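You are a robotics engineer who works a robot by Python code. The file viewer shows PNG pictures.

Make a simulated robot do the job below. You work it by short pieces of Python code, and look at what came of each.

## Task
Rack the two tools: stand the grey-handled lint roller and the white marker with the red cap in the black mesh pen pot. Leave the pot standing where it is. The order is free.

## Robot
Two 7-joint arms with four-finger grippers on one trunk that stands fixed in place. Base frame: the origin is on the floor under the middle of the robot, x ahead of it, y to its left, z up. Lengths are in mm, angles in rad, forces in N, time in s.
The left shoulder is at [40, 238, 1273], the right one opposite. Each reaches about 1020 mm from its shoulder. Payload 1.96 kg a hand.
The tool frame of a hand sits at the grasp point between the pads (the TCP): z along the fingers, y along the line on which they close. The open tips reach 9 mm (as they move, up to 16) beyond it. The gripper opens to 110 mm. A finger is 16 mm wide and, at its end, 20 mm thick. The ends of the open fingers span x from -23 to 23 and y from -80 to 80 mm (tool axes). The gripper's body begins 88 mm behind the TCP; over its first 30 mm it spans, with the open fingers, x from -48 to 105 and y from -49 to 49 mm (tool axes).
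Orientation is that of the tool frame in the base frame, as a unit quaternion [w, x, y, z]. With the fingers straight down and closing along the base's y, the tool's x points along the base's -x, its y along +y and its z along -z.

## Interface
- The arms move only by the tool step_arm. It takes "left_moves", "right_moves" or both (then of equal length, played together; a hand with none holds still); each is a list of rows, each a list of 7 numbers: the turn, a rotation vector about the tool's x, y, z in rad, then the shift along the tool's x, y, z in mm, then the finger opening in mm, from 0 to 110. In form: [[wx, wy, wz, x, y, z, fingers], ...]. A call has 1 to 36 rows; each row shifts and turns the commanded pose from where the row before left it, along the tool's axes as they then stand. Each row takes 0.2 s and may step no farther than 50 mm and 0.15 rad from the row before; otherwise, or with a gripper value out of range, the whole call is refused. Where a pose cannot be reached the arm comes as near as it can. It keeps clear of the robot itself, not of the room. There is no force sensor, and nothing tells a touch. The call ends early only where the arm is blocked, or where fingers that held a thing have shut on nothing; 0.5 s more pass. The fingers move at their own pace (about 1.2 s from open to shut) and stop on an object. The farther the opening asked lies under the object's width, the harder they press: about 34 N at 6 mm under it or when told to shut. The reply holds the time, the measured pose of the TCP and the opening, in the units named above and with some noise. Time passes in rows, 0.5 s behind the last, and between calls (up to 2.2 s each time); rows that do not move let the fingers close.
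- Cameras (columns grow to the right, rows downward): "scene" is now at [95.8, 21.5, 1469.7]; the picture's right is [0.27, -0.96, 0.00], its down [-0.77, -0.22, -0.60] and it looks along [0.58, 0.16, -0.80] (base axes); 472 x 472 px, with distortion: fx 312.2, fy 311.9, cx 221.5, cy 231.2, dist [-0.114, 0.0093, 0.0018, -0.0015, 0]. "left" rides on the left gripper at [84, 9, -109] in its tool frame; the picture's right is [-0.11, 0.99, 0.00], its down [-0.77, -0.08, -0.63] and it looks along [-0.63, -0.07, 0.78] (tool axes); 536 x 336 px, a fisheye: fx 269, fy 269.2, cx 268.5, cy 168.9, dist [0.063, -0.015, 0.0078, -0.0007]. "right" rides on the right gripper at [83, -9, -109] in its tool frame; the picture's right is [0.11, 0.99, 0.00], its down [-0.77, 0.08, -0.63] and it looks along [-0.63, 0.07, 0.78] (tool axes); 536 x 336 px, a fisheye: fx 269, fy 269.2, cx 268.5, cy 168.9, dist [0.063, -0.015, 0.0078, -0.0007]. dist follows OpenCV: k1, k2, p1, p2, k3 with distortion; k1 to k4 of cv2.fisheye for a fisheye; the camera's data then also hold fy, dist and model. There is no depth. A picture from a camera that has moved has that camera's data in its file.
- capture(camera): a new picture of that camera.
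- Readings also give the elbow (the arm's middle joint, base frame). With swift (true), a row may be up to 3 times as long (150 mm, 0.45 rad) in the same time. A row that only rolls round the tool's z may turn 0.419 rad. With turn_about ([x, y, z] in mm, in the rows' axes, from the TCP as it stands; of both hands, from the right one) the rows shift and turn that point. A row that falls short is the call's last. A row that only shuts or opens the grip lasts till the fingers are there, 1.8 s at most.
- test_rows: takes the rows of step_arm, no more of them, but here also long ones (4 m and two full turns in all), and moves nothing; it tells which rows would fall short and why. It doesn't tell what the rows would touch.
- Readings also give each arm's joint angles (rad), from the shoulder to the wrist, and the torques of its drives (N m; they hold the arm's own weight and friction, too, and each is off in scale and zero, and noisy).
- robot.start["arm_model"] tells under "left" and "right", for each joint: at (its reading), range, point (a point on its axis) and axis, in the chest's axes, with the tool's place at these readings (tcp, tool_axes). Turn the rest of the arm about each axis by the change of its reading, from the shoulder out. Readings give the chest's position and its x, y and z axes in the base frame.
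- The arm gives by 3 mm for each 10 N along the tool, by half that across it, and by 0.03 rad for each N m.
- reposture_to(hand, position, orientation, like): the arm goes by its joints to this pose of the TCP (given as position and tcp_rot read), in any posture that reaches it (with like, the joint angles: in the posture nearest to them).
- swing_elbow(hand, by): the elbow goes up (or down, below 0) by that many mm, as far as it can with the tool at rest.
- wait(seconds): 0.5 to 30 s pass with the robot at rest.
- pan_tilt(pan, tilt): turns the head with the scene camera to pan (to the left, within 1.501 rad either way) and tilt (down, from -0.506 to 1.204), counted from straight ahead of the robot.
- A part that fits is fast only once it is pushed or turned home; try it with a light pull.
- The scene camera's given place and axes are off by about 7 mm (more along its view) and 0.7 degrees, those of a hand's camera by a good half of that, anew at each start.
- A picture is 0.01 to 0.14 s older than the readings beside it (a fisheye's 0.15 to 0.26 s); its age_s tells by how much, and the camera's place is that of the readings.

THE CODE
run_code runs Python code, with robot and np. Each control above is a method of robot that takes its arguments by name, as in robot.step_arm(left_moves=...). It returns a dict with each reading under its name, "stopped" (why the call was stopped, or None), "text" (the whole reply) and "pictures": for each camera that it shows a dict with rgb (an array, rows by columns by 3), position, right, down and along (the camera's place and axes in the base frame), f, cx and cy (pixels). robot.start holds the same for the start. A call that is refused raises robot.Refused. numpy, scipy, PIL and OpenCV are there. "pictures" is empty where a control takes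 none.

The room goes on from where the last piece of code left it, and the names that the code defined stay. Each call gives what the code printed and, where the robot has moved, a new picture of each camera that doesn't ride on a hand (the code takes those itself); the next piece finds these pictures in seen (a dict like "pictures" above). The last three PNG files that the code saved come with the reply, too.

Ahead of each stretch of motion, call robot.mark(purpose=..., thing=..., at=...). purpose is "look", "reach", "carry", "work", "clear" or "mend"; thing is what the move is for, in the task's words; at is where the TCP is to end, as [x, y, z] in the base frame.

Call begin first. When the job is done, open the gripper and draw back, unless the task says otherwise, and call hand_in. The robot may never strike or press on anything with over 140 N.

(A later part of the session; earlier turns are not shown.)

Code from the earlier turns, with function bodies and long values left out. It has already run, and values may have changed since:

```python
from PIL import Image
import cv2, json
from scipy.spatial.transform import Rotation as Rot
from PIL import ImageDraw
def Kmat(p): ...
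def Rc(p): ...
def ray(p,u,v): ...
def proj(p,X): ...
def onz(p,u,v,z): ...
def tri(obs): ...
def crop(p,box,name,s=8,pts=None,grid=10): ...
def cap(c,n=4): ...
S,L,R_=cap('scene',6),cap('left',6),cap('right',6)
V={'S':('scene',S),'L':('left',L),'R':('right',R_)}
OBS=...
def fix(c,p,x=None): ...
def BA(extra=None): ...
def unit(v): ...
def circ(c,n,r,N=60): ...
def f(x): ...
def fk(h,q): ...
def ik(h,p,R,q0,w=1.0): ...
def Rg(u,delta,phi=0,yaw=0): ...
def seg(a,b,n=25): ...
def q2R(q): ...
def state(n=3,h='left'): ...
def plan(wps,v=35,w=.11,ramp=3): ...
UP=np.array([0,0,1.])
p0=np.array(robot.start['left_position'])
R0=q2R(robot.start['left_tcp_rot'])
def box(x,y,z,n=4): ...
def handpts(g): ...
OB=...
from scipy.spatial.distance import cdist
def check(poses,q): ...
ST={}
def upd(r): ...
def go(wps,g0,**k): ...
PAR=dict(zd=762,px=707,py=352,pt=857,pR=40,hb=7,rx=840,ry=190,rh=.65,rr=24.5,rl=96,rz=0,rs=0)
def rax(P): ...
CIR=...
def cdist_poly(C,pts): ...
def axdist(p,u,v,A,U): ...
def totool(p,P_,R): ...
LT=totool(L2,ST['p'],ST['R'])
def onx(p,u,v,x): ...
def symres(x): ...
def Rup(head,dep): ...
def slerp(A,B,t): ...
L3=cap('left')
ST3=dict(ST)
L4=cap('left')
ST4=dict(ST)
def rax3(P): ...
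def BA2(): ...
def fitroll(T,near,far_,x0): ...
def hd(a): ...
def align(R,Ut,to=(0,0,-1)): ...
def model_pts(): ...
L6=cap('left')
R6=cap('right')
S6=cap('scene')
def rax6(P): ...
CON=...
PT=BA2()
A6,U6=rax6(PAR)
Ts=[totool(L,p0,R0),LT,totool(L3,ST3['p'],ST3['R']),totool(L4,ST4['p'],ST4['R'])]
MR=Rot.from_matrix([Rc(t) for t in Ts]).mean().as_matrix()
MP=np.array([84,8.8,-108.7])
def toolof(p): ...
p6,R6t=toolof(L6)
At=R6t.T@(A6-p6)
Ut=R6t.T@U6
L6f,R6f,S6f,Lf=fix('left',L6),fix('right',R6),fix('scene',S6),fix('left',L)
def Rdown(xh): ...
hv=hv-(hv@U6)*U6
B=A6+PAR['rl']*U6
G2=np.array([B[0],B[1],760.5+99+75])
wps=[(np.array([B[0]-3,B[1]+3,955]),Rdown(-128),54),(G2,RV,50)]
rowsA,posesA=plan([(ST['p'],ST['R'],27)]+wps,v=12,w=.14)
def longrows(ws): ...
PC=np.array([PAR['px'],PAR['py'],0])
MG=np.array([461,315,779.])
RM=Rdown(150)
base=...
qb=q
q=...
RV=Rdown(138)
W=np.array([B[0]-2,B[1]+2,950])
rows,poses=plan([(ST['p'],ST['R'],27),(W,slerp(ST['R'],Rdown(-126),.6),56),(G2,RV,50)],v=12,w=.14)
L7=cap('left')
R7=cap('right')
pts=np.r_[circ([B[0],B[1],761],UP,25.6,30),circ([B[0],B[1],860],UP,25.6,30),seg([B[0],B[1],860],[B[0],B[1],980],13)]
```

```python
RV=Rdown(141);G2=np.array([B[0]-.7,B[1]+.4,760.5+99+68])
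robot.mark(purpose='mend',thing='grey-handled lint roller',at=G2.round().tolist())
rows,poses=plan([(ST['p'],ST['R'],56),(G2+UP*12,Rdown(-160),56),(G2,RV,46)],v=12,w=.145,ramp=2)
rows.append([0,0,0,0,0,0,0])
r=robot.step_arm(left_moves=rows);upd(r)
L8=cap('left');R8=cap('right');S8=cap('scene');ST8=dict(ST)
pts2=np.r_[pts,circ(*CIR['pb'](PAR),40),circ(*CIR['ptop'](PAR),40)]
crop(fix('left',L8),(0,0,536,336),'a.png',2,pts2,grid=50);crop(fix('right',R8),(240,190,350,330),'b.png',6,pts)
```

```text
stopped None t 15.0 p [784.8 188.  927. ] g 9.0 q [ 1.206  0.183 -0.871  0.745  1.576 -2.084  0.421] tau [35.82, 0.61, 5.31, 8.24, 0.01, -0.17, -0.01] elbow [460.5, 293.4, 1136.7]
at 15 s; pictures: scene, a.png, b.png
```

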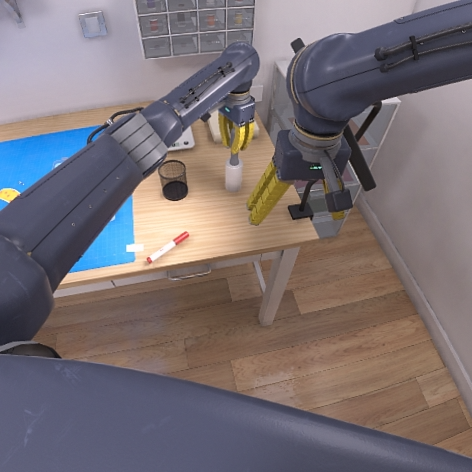

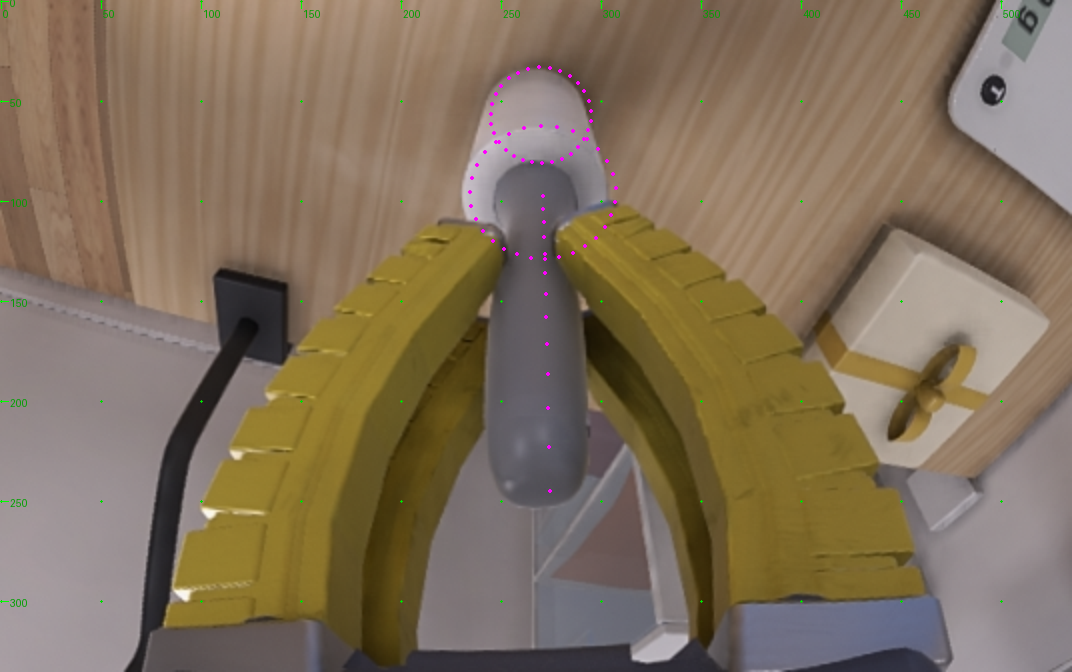

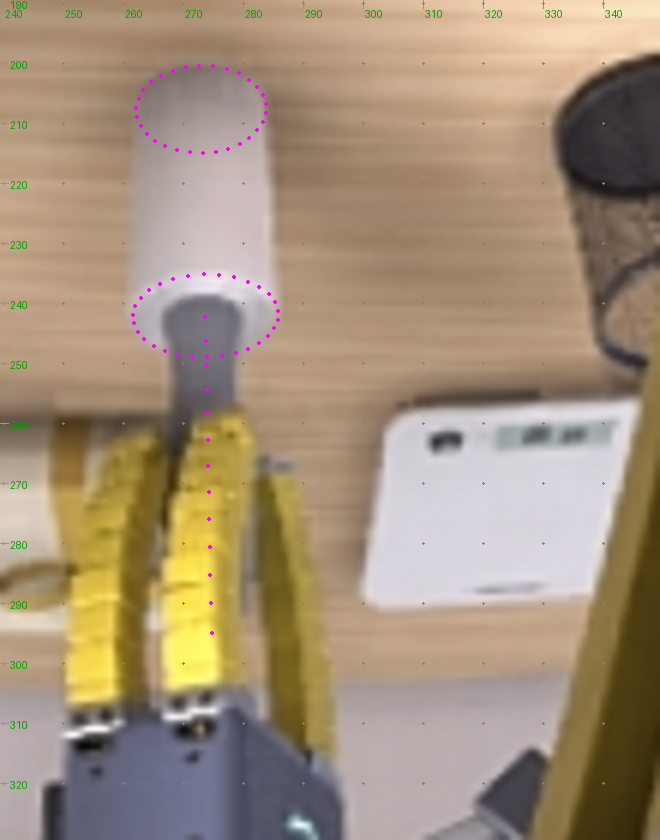

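```python
G2m=ST['p'].copy()
E=PC+hd(-45)*6+UP*(G2m[2]+97+14)
dv=E-G2m;dv[2]=0
wps=[(G2m+UP*45+dv*.04,RV,0),(G2m+UP*122+dv*.5,RV,0),(E,RV,0)]
rows,poses=plan([(ST['p'],ST['R'],0)]+wps,v=28,ramp=4)
RP=np.vstack([circ([0,0,68+s],UP,25.7,16) for s in (0,25,50,75,100)])
print([int(cdist(RP@R.T+p,OB['pot'][0]).min()) for p,R,g in poses]);t=robot.test_rows(left_moves=rows)['text'];print(t);_=check(poses[::2],ST['q'])
assert 'every row' in t
robot.mark(purpose='carry',thing='grey-handled lint roller',at=E.round().tolist())
r=go(wps,0,v=28,ramp=4)
L9=cap('left');R9=cap('right');S9=cap('scene');ST9=dict(ST)
At=np.array([0,0,68.]);Ut=np.array([0,0,1.]);Et=At+99*Ut
pts=model_pts()
crop(fix('left',L9),(190,0,350,140),'a.png',7,pts);crop(fix('right',R9),(300,170,440,336),'b.png',6,pts);crop(fix('scene',S9),(130,80,210,210),'c.png',9,pts)
```

```text
[116, 116, 115, 112, 104, 90, 72, 53, 33, 22, 20, 16, 14, 15]
every row is in reach
[785. 188. 927.] e0.0 [ 1.2   0.19 -0.87  0.75  1.58 -2.09  0.43] elb [ 458.  295. 1135.] {'panel': (105, 65), 'post': (181, 221), 'pot': (121, 208), 'rhand': (273, 155)} desk 150
[784. 189. 943.] e0.0 [ 1.22  0.2  -0.87  0.78  1.61 -2.13  0.46] elb [ 459.  300. 1141.] {'panel': (96, 58), 'post': (186, 227), 'pot': (128, 221), 'rhand': (268, 158)} desk 166
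[780. 199. 985.] e0.0 [ 1.25  0.24 -0.87  0.86  1.72 -2.25  0.56] elb [ 461.  317. 1157.] {'panel': (80, 57), 'post': (208, 249), 'pot': (147, 252), 'rhand': (258, 171)} desk 208
[ 768.  229. 1027.] e0.0 [ 1.29  0.32 -0.9   0.97  1.89 -2.37  0.67] elb [ 457.  354. 1174.] {'panel': (81, 89), 'post': (248, 289), 'pot': (165, 280), 'rhand': (259, 201)} desk 250
[ 749.  273. 1049.] e0.0 [ 1.3   0.43 -0.92  1.08  2.01 -2.43  0.73] elb [ 443.  401. 1182.] {'panel': (118, 136), 'post': (294, 337), 'pot': (175, 291), 'rhand': (270, 237)} desk 272
[ 729.  321. 1046.] e0.0 [ 1.27  0.54 -0.92  1.17  2.06 -2.44  0.73] elb [ 422.  443. 1176.] {'panel': (169, 188), 'post': (338, 380), 'pot': (170, 284), 'rhand': (291, 271)} desk 269
[ 718.  347. 1039.] e0.0 [ 1.24  0.59 -0.9   1.21  2.06 -2.44  0.71] elb [ 408.  463. 1170.] {'panel': (199, 217), 'post': (361, 404), 'pot': (164, 279), 'rhand': (305, 289)} desk 263
stopped None t 18.0 p [ 717.4  349.9 1038.8] g 8.5 q [ 1.234  0.592 -0.881  1.211  2.059 -2.452  0.705] tau [32.53, 3.63, 8.47, 6.64, -0.05, -0.14, 0.0] elbow [407.9, 462.8, 1169.1]
13 rows; err [ 0.814 -1.704  0.8  ] [ 0.001 -0.004 -0.003]
at 18 s; pictures: scene, a.png, b.png, c.png
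```

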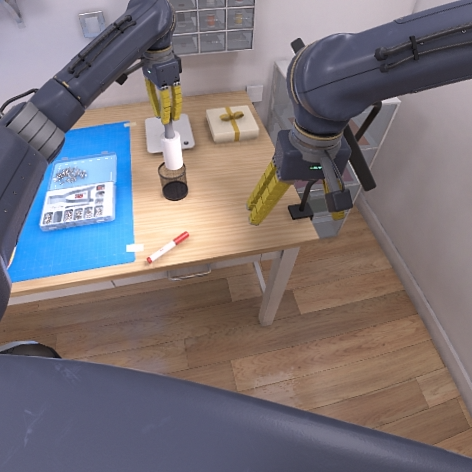

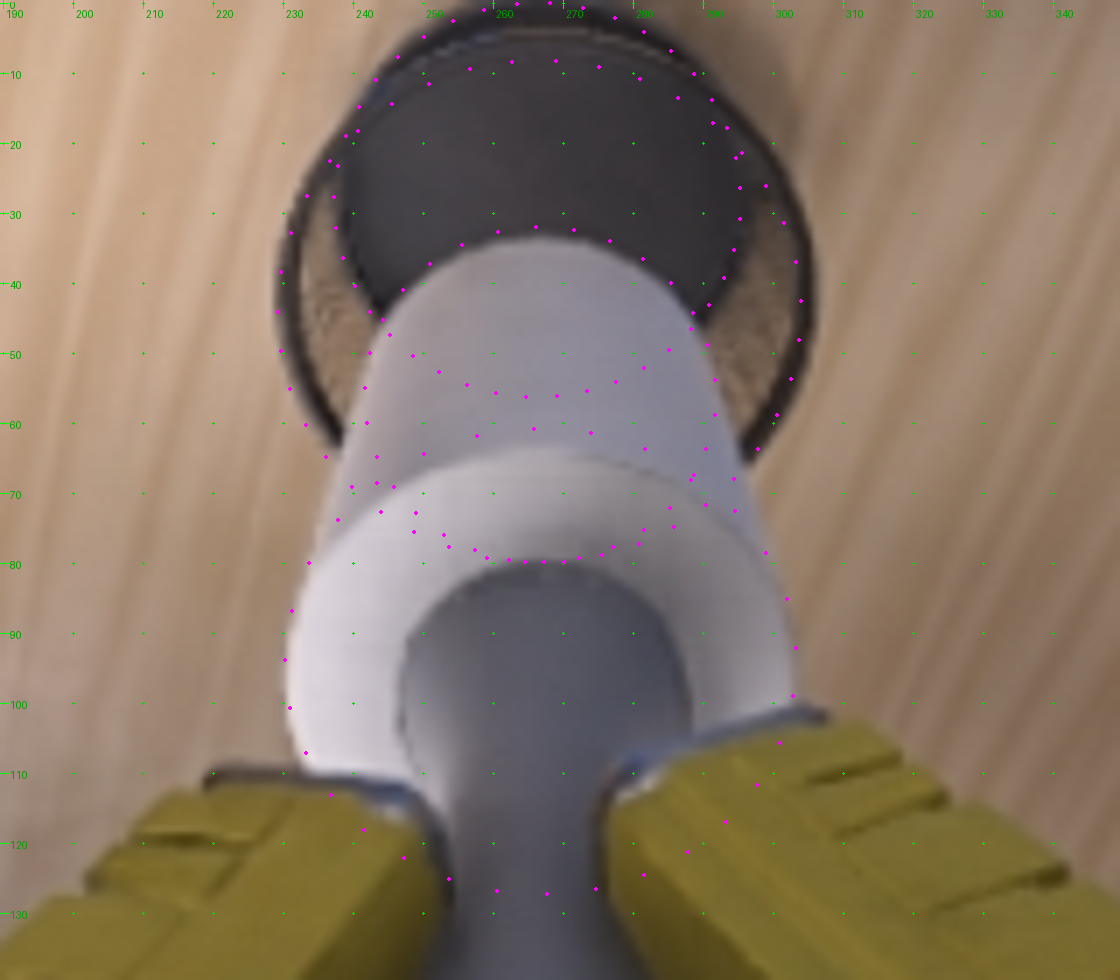

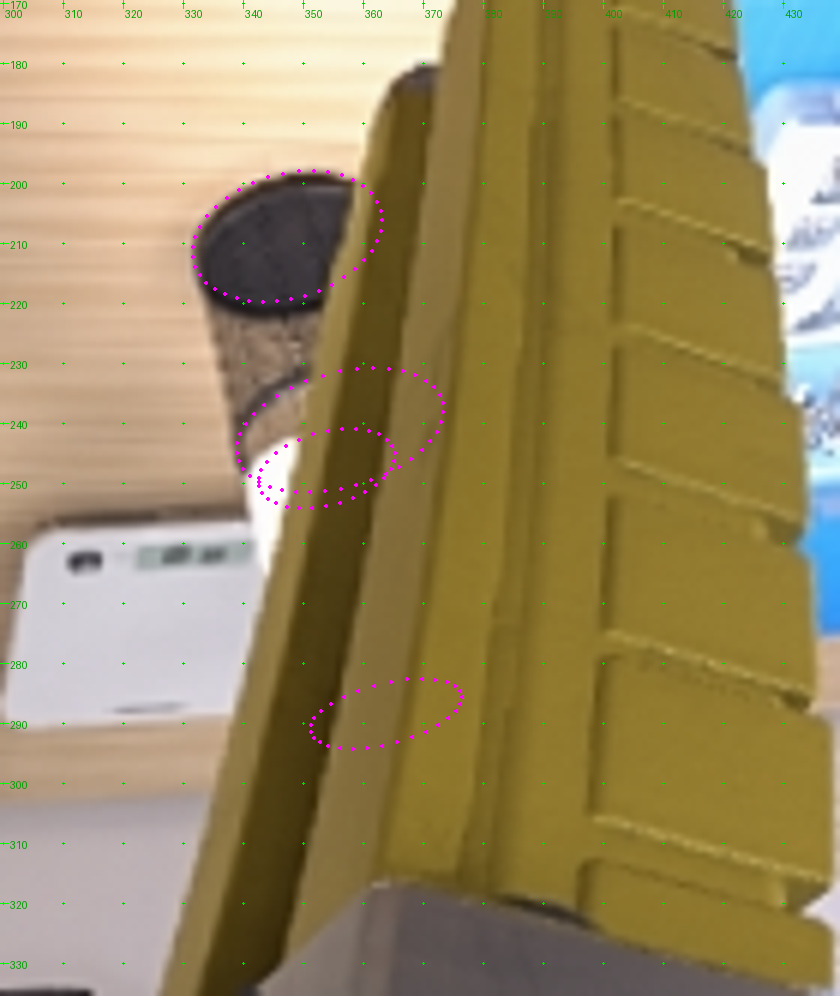

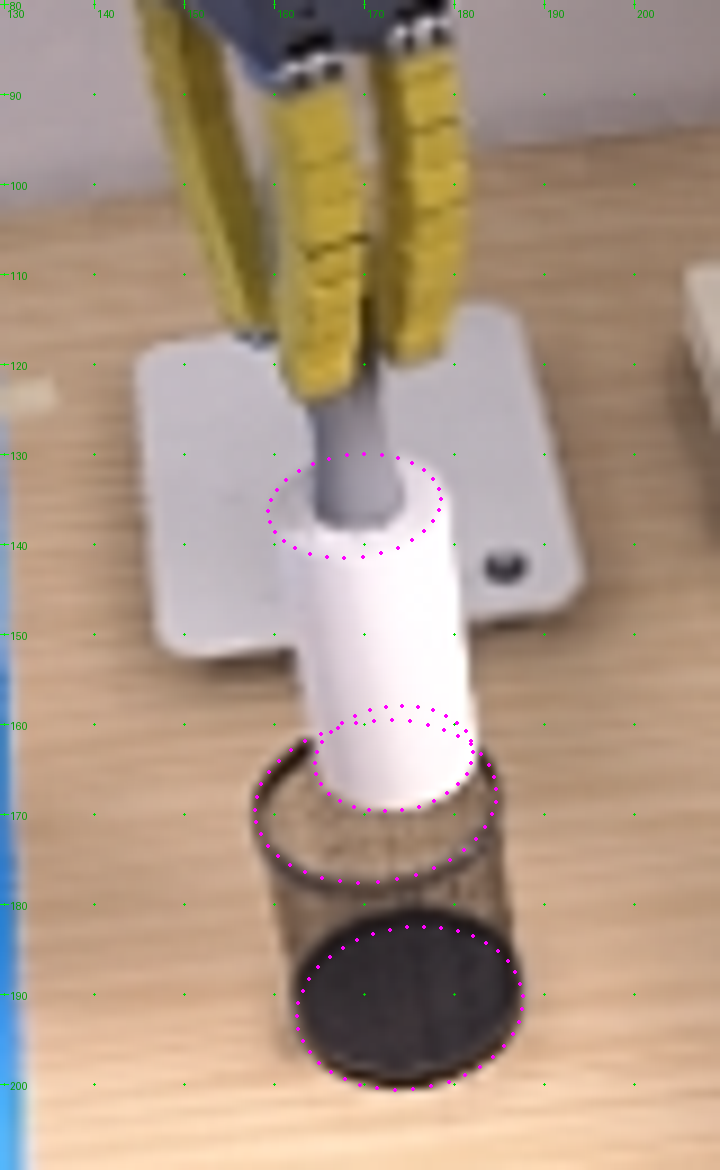

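```python
V['L9']=('left',L9);V['S9']=('scene',S9);V['R9']=('right',R9);V['L8']=('left',L8)
OBS['btn'][1].append(('L8',496,44.7))
PAR.update(tx=718,ty=350,tz=970,ta=0,tb=0,pRi=37.5)
def rax9(P): return np.array([P['tx'],P['ty'],P['tz']]),unit([P['ta'],P['tb'],-1])
CIR['rn9']=lambda P:(rax9(P)[0],rax9(P)[1],P['rr']);CIR['rf9']=lambda P:(rax9(P)[0]+P['rl']*rax9(P)[1],rax9(P)[1],P['rr'])
CIR['ptopin']=lambda P:([P['px'],P['py'],P['pt']],UP,P['pRi']);CIR['plowin']=lambda P:([P['px'],P['py'],P['pt']-6],UP,P['pRi']);CIR['ptopout']=lambda P:([P['px'],P['py'],P['pt']-1],UP,P['pR'])
CON+=[('ptopout','L9',[(229.2,42),(306.3,42),(300,20),(235,23),(290,8.3),(302,59),(233,58)]),('plowin','L9',[(232.4,42),(303.4,42),(299,58),(236,57)]),('ptopin','L9',[(267,3.3)]),
('pband','L9',[(237.5,29),(296.8,28),(292,42),(241.5,42)]),
('rf9','L9',[(267,33.3),(252,37.2),(283,38.3),(244.5,45),(289,46)]),('rn9','L9',[(268,63.3),(250,66.5),(285,67.5),(230.6,96),(303.2,96),(237,77),(297,79)]),
('rf9','S9',[(173,169.8),(165,165),(182.6,163)]),('rf9','R9',[(340.6,249),(345,243.3)])]
PT=BA2()
A9,U9=rax9(PAR);B9=A9+PAR['rl']*U9;PC=np.array([PAR['px'],PAR['py'],0]);p9,R9t=toolof(L9)
print(p9,A9-PC,B9-PC,(B9-PC)@hd(-45),(B9-PC)@hd(45),(A9-PC)@hd(-45),(A9-PC)@hd(45))
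```

```text
off btn L8 [ 1.352 -0.314]
  off pband L [1.185 1.419 0.124]
  off rn L2 [-0.304 -0.111 -0.311 -0.108 -0.317 -1.685 -0.112]
  off rn R2 [-0.71  -1.076]
  off ptopout L9 [-0.497 -0.392 -0.864  0.182 -2.577 -0.772 -0.759]
  off ptopin L9 [-3.034]
scene [-4.256 -5.189 -6.228] [-0.377 -1.369 -7.565]
left [-9.416  5.948  7.261] [-0.513  3.382  5.209]
right [-5.898  4.414  0.441] [ 1.729 -0.412  1.371]
zd 759.731 +- 1.71; px 712.845 +- 0.62; py 357.561 +- 0.61; pt 857.153 +- 1.77; pR 40.093 +- 0.2; hb 9.052 +- 0.47; rx 867.703 +- 1.24; ry 215.717 +- 1.23; rh 0.704 +- 0.01; rr 25.767 +- 0.17; rl 98.566 +- 1.49; rz 0.074 +- 0.47; rs 0.01 +- 0.01; r3x 864.74 +- 1.32; r3y 221.161 +- 1.21; r3h 0.708 +- 0.01; sx 784.293 +- 0.86; sy 195.21 +- 0.65; sz 859.279 +- 2.06; sa 0.026 +- 0.01; sb -0.064 +- 0.01; tx 720.562 +- 0.69; ty 346.998 +- 0.6; tz 968.368 +- 2.4; ta -0.001 +- 0.01; tb 0.009 +- 0.01; pRi 38.399 +- 0.36; rms 0.7414378102685126 max 5.056414882837637
[ 719.136  349.163 1037.381] [  7.718 -10.563 968.368] [  7.617  -9.689 869.806] 12.23706123672553 -1.4650970555599945 12.926436982122238 -2.011777558466286
at 18 s; pictures: none, as the robot has not moved
```

```python
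L9f=fix('left',L9)
def topview(p,c,z,xh,half=55,s=9,name='a.png',gam=.6,circles=()):
    n=2*half*s;a=(np.arange(n)+.5)/s-half;ex=hd(xh);ey=hd(xh-90)
    X=np.array([c[0],c[1],z])+a[None,:,None]*ex+a[:,None,None]*ey
    uv=proj(p,X.reshape(-1,3)).reshape(n,n,2).astype(np.float32)
    im=cv2.remap((255*(p['rgb']/255.)**gam).astype(np.uint8),uv[...,0],uv[...,1],cv2.INTER_CUBIC);im=Image.fromarray(im);d=ImageDraw.Draw(im)
    for i in range(-(half//10)*10,half,10):
        d.text(((i+half)*s,2),str(i),fill=(0,200,0));d.text((2,(i+half)*s),str(i),fill=(0,200,0))
        for j in range(-(half//10)*10,half,10): x,y=(i+half)*s,(j+half)*s;d.ellipse([x-1,y-1,x+1,y+1],fill=(0,255,0))
    for cx,cy,r_ in circles:
        for t in np.linspace(0,6.283,72): x,y=(cx+r_*np.cos(t)+half)*s,(cy+r_*np.sin(t)+half)*s;d.ellipse([x-1,y-1,x+1,y+1],fill=(255,0,255))
    im.save(name)
topview(L9f,PC,856,-45,name='a.png',circles=[(0,0,40)]);topview(L9f,PC,870,-45,name='b.png',circles=[(12.2,1.5,25.7)]);topview(fix('scene',S9),PC,855,-45,name='c.png',gam=1,circles=[(0,0,40)])
```

```text
at 18 s; pictures: a.png, b.png, c.png
```

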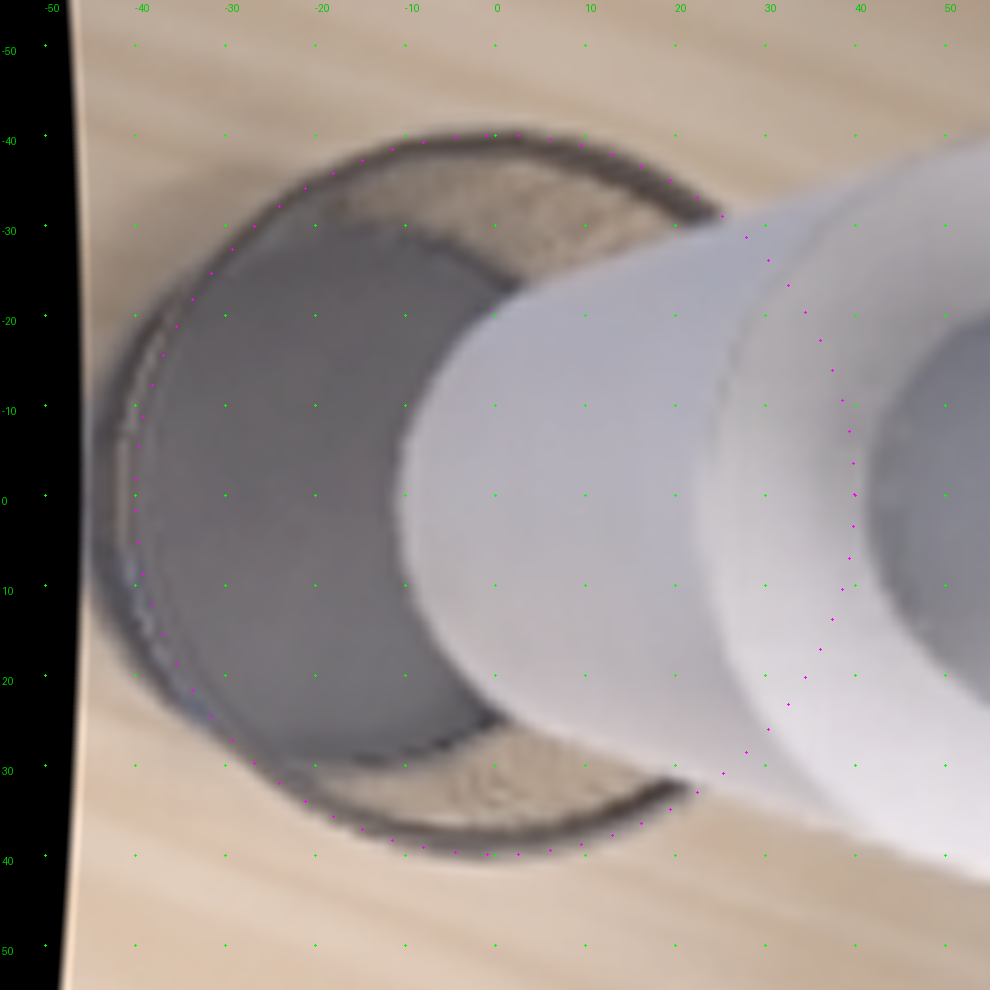

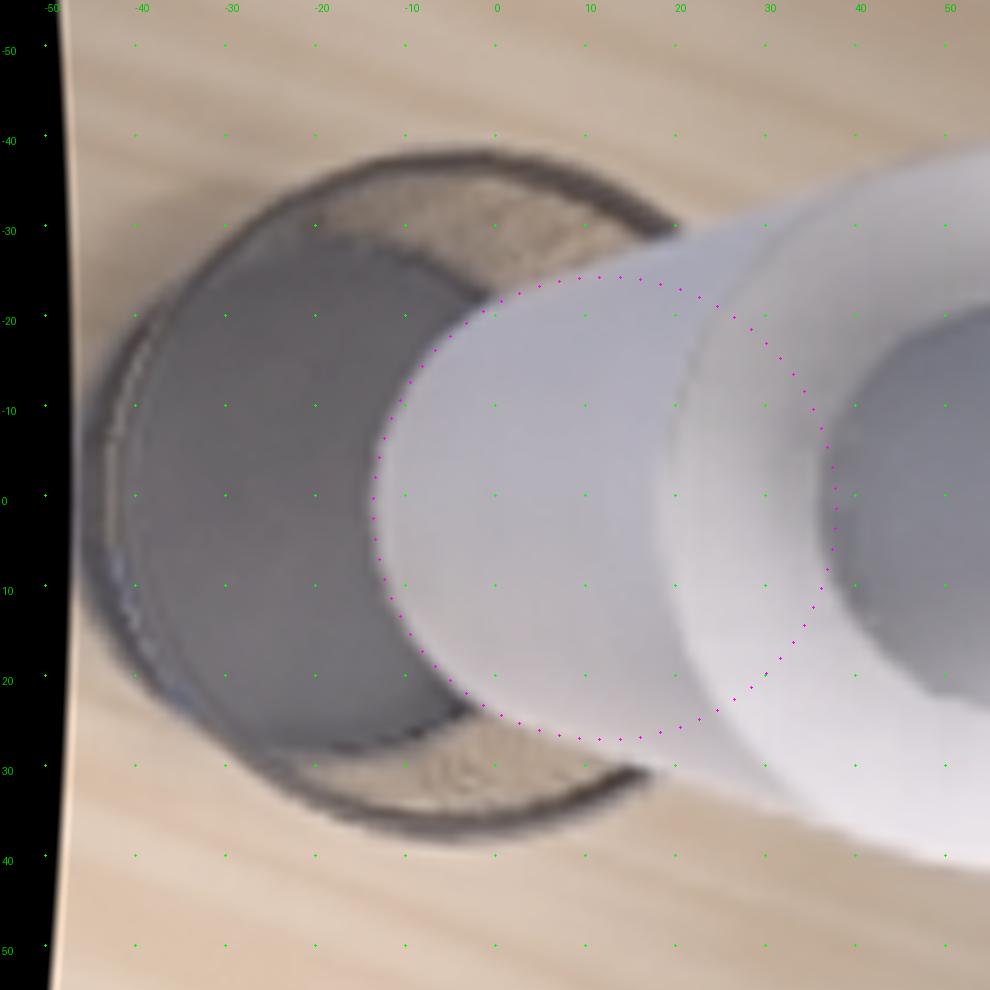

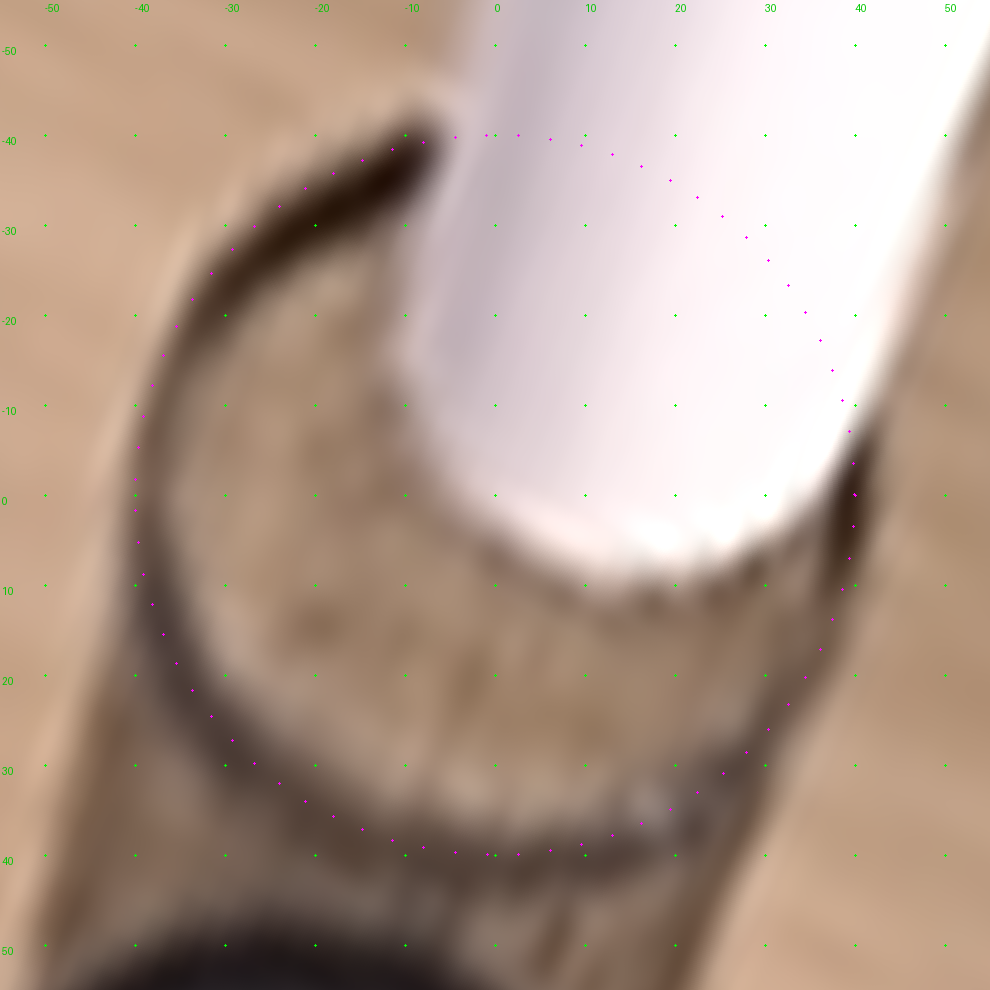

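```python
CON=[c for c in CON if not (c[0]=='ptopin' and c[1]=='L9')]
CON=[(c,v,[q for q in p if q!=(290,8.3)]) for c,v,p in CON]
ST['p']=(p9+ST9['p'])/2;ST['R']=slerp(R9t,ST9['R'],.5);c=ST['p'].copy();Rn=ST['R']
E2=c+hd(-45)*-1.5+hd(45)*1.5;E2[2]=929.5
wps=[(c+hd(-45)*-5+hd(45)*1.5-UP*9,Rn,0),(c+hd(-45)*-5+hd(45)*1.5-UP*35,Rn,0),(E2,Rn,0)]
robot.mark(purpose='carry',thing='grey-handled lint roller',at=E2.round().tolist())
r=go(wps,0,v=16,ramp=3)
L10=cap('left');R10=cap('right');S10=cap('scene');ST10=dict(ST)
pts=model_pts()
topview(fix('left',L10),PC,857,-45,name='a.png',circles=[(0,0,40),(11,0,25.7)]);crop(fix('right',R10),(300,170,440,336),'b.png',6,pts);crop(fix('scene',S10),(130,100,210,210),'c.png',9,pts)
```

```text
stopped None t 20.1 p [717.7 353.6 931.8] g 8.5 q [ 1.047  0.545 -0.775  1.162  1.765 -2.264  0.492] tau [29.43, 5.42, 6.94, 6.58, -0.02, 0.1, -0.06] elbow [389.1, 448.9, 1097.7]
10 rows; err [-0.568  1.947  2.3  ] [ 0.002 -0.001 -0.   ]
at 20 s; pictures: scene, a.png, b.png, c.png
```

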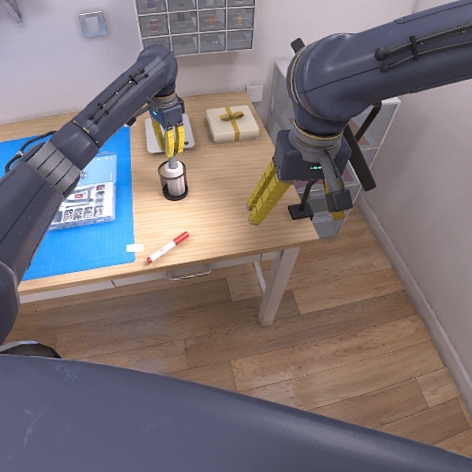

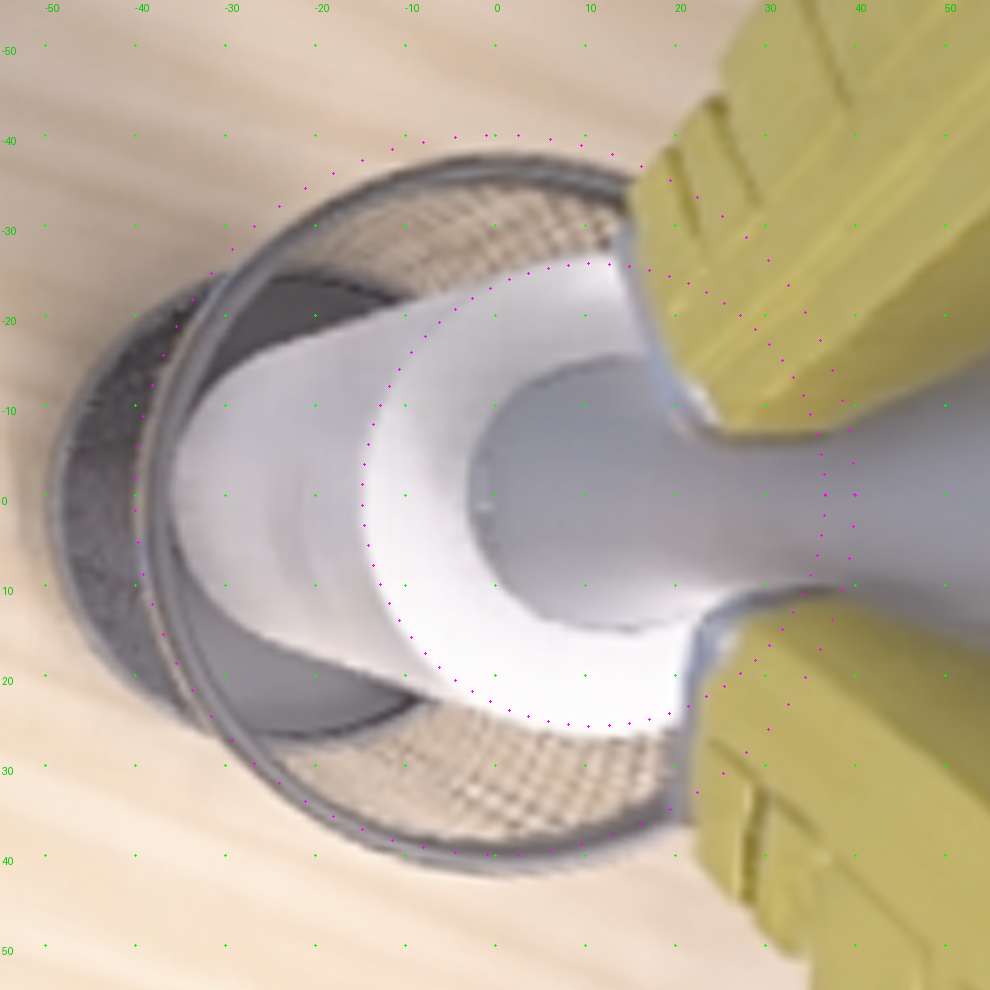

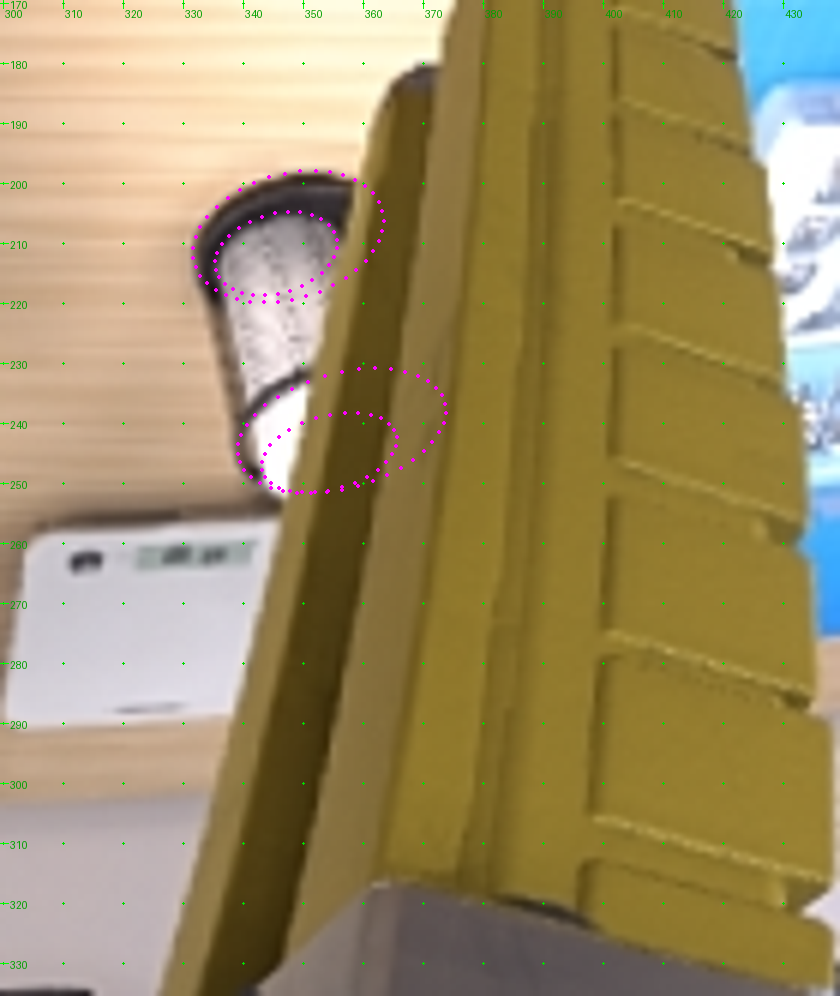

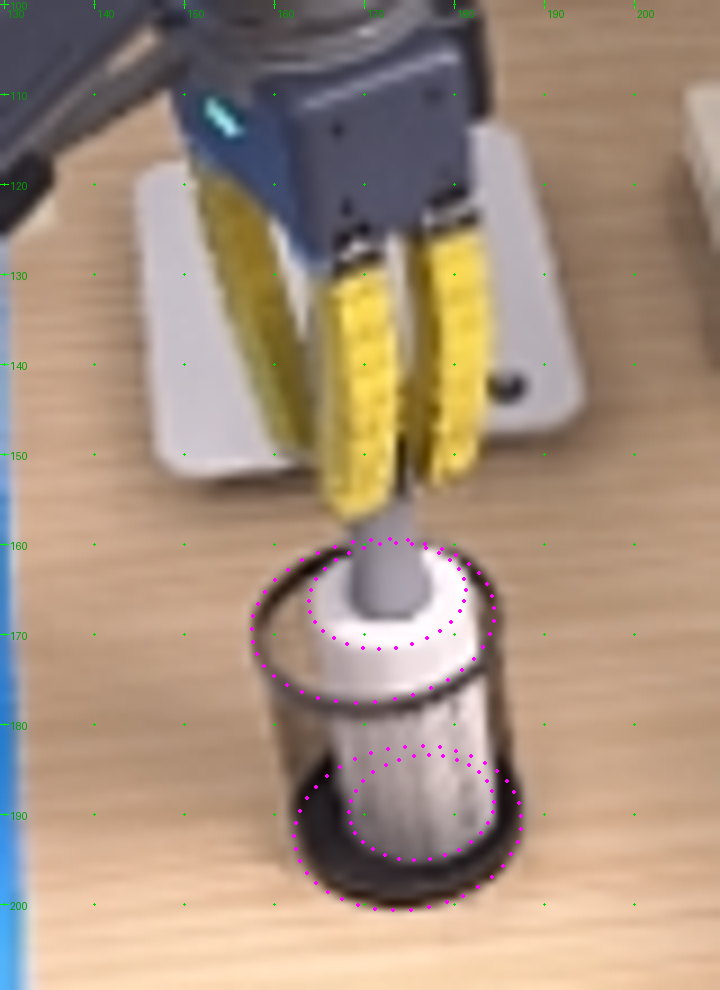

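```python
L10=cap('left',12);print(toolof(L10)[0],E2,toolof(L8)[0],toolof(L9)[0])
print([robot.capture(camera='left')['pictures']['left']['position'] for i in range(4)])
Lf=fix('left',L);print(PT['capend'],PT['capjoint'],PT['tail'])
mc=onz(Lf,140,30,769.5);print(mc)
topview(Lf,mc,769.5,-30,half=45,s=11,name='a.png',gam=1)
a=np.hstack([L9['rgb'][10:270,215:320],L10['rgb'][10:270,215:320],L8['rgb'][10:270,215:320]]);Image.fromarray(a).resize((315*4,260*4),Image.BICUBIC).save('b.png')
L6f=fix('left',L6);topview(L6f,mc,769.5,-30,half=45,s=11,name='c.png',gam=1)
```

```text
[717.606 352.837 931.824] [718.268 351.653 929.5  ] [785.375 186.023 926.695] [ 719.136  349.163 1037.381]
[array([ 657.7,  412.6, 1040.4]), array([ 657.7,  412.6, 1040.4]), array([ 657.7,  412.6, 1040.4]), array([ 657.7,  412.6, 1040.4])]
[563.103 261.247 768.776] [522.131 285.617 769.105] [446.101 326.299 775.659]
[532.881 278.056 769.5  ]
at 20 s; pictures: a.png, b.png, c.png
```

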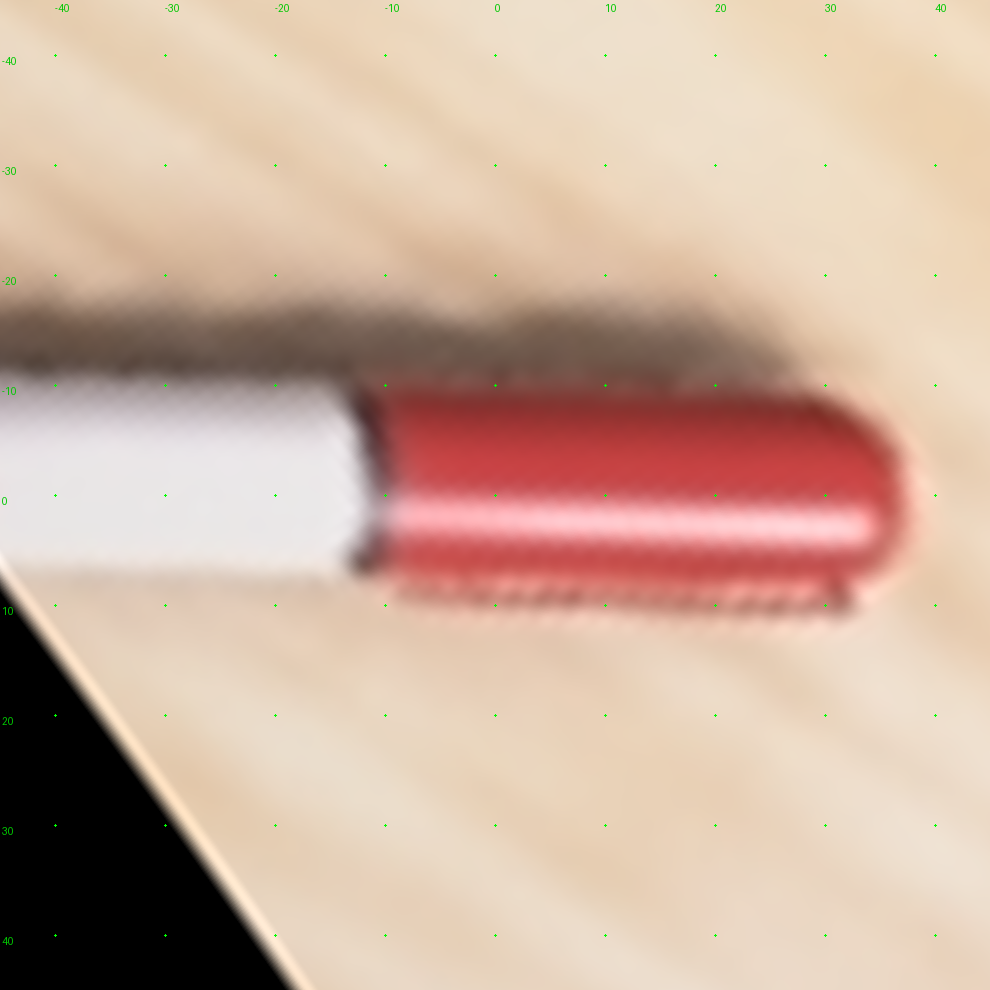

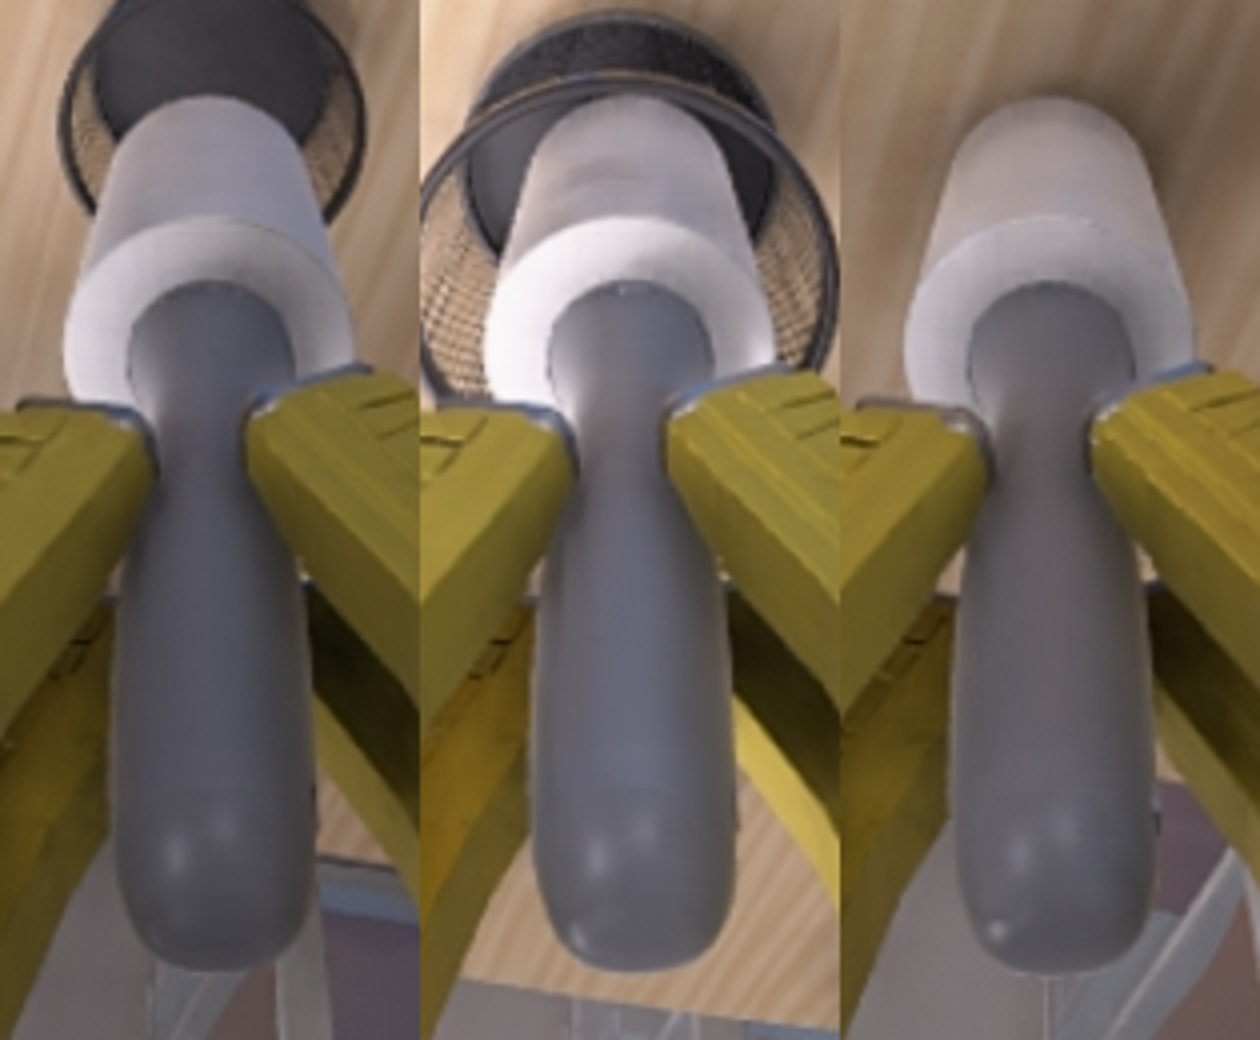

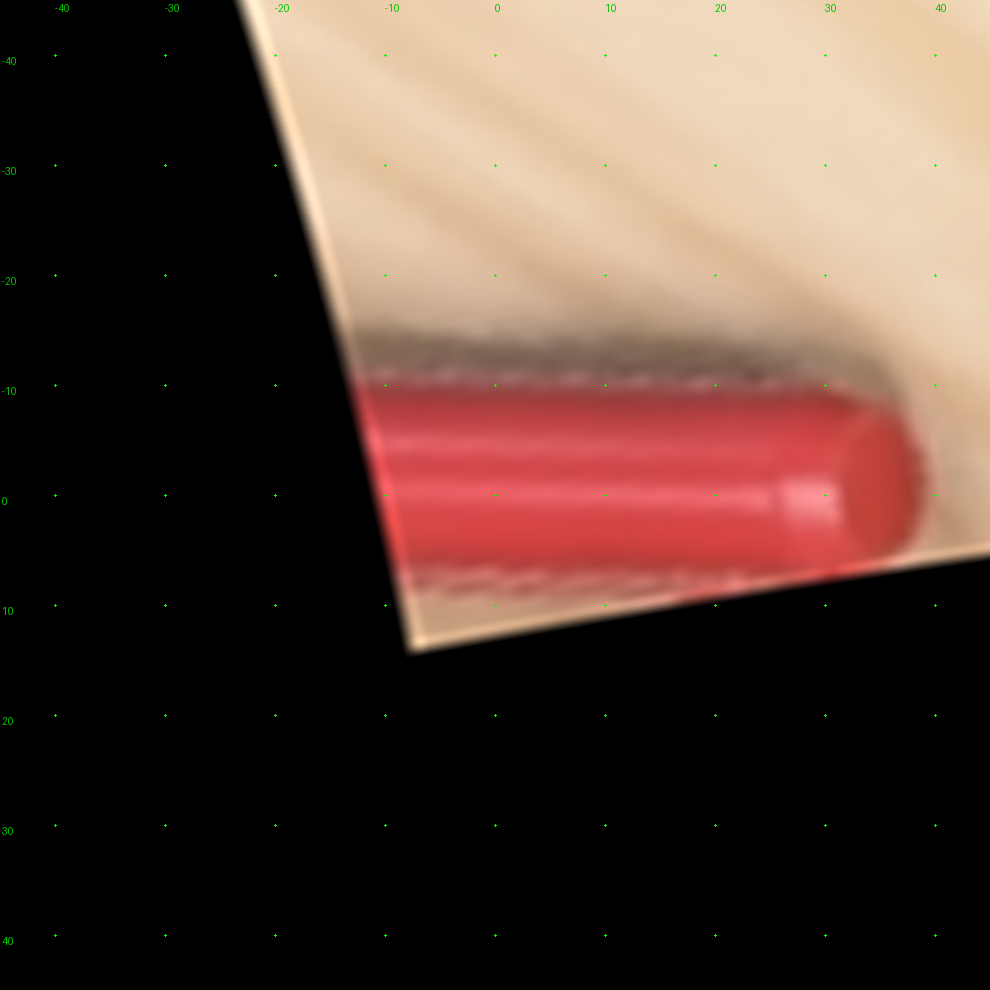

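```python
def shiftrows(ds,g): return [[0,0,0,*[float(x) for x in ST['R'].T@np.array(d,float)],g] for d in ds]
dd=hd(-45)*3+hd(-135)*1.5
robot.mark(purpose='carry',thing='grey-handled lint roller',at=(ST['p']+dd-UP).round().tolist())
r=robot.step_arm(left_moves=shiftrows([dd*.4+UP*1.5,dd*.6,-UP*2],0));upd(r)
L11=cap('left');S11=cap('scene');print(toolof(L11)[0])
topview(fix('left',L11),PC,857,-45,name='a.png',circles=[(0,0,40),(11,0,25.7)]);crop(fix('scene',S11),(130,100,210,210),'c.png',9,model_pts())
```

```text
stopped None t 21.0 p [719.2 350.8 932.7] g 8.8 q [ 1.052  0.536 -0.777  1.152  1.761 -2.262  0.492] tau [28.86, 6.3, 6.53, 6.87, -0.03, 0.15, 0.0] elbow [391.7, 445.0, 1099.2]
[719.561 349.82  930.253]
at 21 s; pictures: scene, a.png, c.png
```

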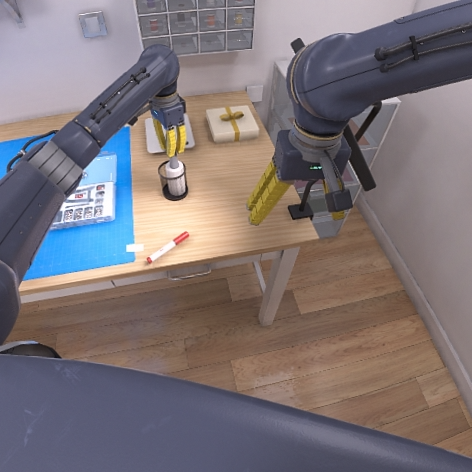

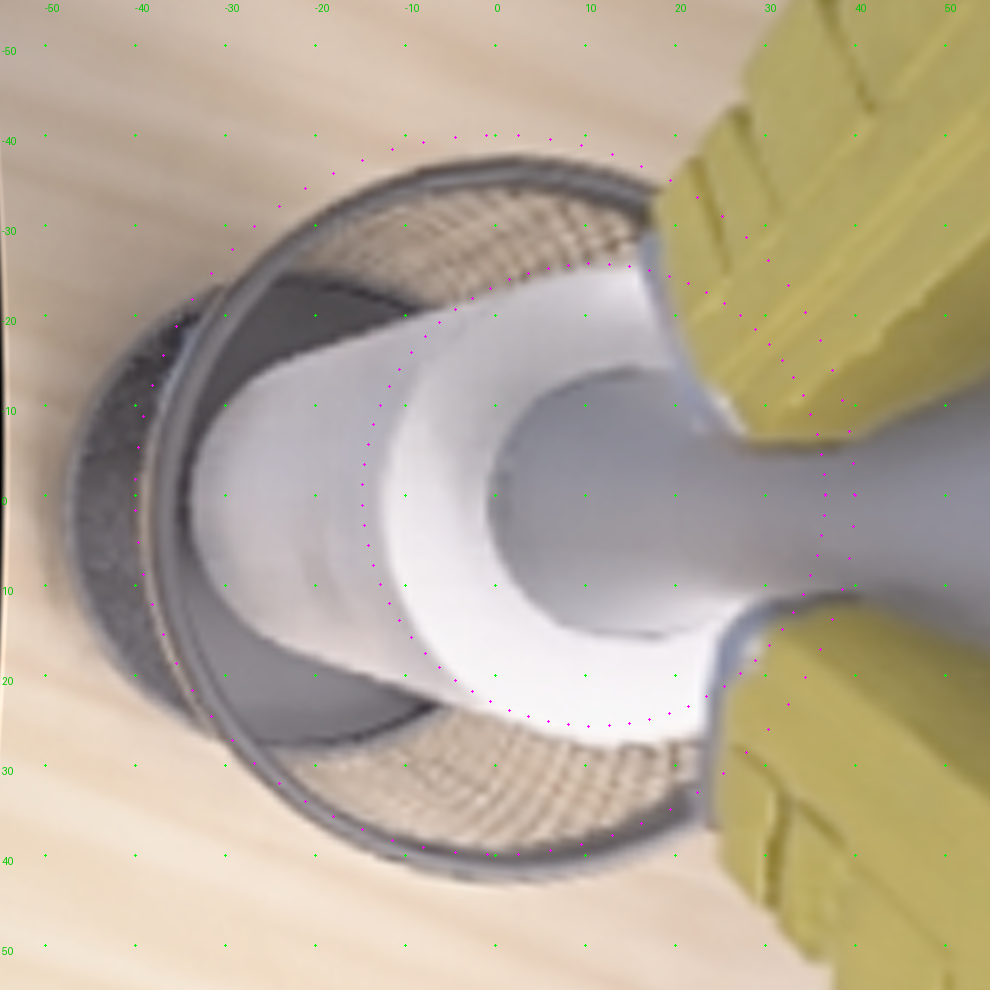

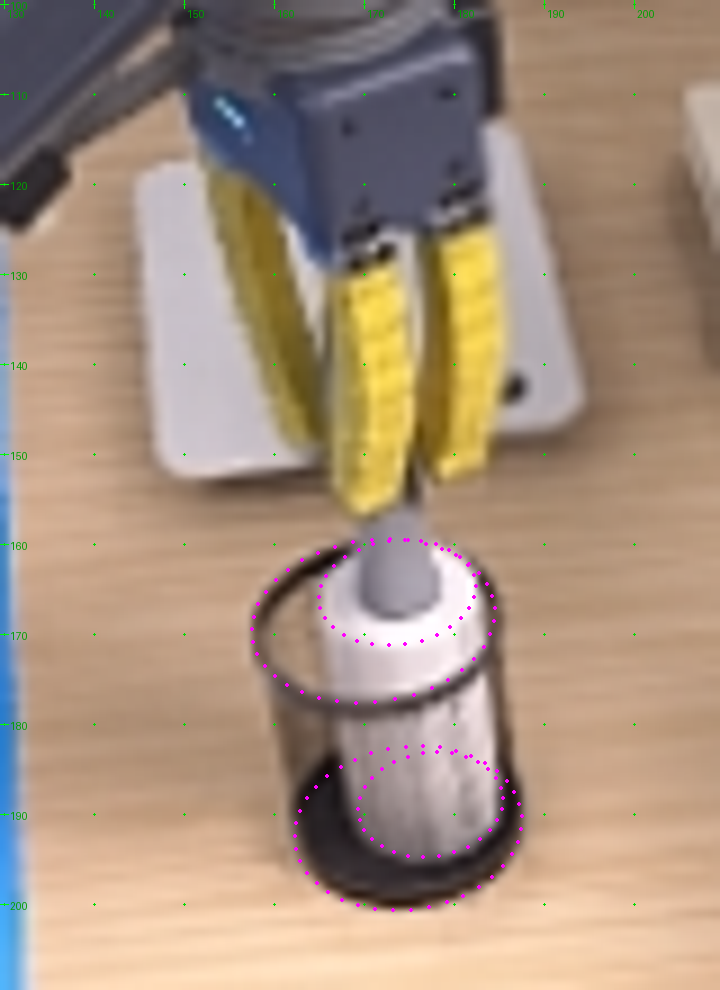

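```python
T=totool(fix('left',L11),*toolof(L11))
for a in [(218.5,110),(235,110.5),(247,112),(253,120),(254.5,128),(275,122),(276,113),(281,108),(295,103),(307,101)]: print(a,onx(T,*a,22),onx(T,*a,15))
T6=totool(fix('left',L6),*toolof(L6))
for a in [(196,111),(220,112),(227,118),(231,128),(297.5,120),(300,107),(306,103),(328,98)]: print(a,onx(T6,*a,22),onx(T6,*a,15))
R11=cap('right');Sf,Rf=fix('scene',S11),fix('right',R11)
mc=np.array([503,295,0])
topview(Sf,mc,768.5,-30,half=85,s=6,name='a.png',gam=1);topview(Rf,mc,768.5,-30,half=85,s=6,name='b.png',gam=1)
crop(R7,(240,250,320,330),'c.png',12)
```

```text
(218.5, 110) [ 22.    -21.69    9.304] [ 15.    -25.347  23.769]
(235, 110.5) [ 22.    -13.282   6.601] [ 15.    -15.892  20.729]
(247, 112) [22.    -7.387  3.648] [15.    -9.262 17.408]
(253, 120) [22.    -4.284 -4.553] [15.    -5.772  8.185]
(254.5, 128) [ 22.     -3.393 -11.47 ] [15.    -4.77   0.407]
(275, 122) [22.     5.163 -8.22 ] [15.     4.852  4.062]
(276, 113) [22.     5.841 -0.271] [15.     5.614 13.001]
(281, 108) [22.     8.279  4.139] [15.     8.356 17.961]
(295, 103) [22.    15.057  7.972] [15.    15.978 22.271]
(307, 101) [22.    20.857  9.005] [15.    22.502 23.433]
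(196, 111) [ 22.    -33.645  11.538] [ 15.    -38.792  26.282]
(220, 112) [ 22.    -20.596   6.935] [ 15.    -24.116  21.105]
(227, 118) [ 22.    -16.334  -0.003] [ 15.    -19.324  13.302]
(231, 128) [ 22.    -13.473  -9.4  ] [ 15.    -16.106   2.735]
(297.5, 120) [22.    14.619 -8.298] [15.    15.486  3.974]
(300, 107) [22.    16.922  3.402] [15.    18.077 17.132]
(306, 103) [22.    20.122  6.969] [15.    21.675 21.143]
(328, 98) [22.    31.23  10.496] [15.    34.167 25.11 ]
at 21 s; pictures: a.png, b.png, c.png
```

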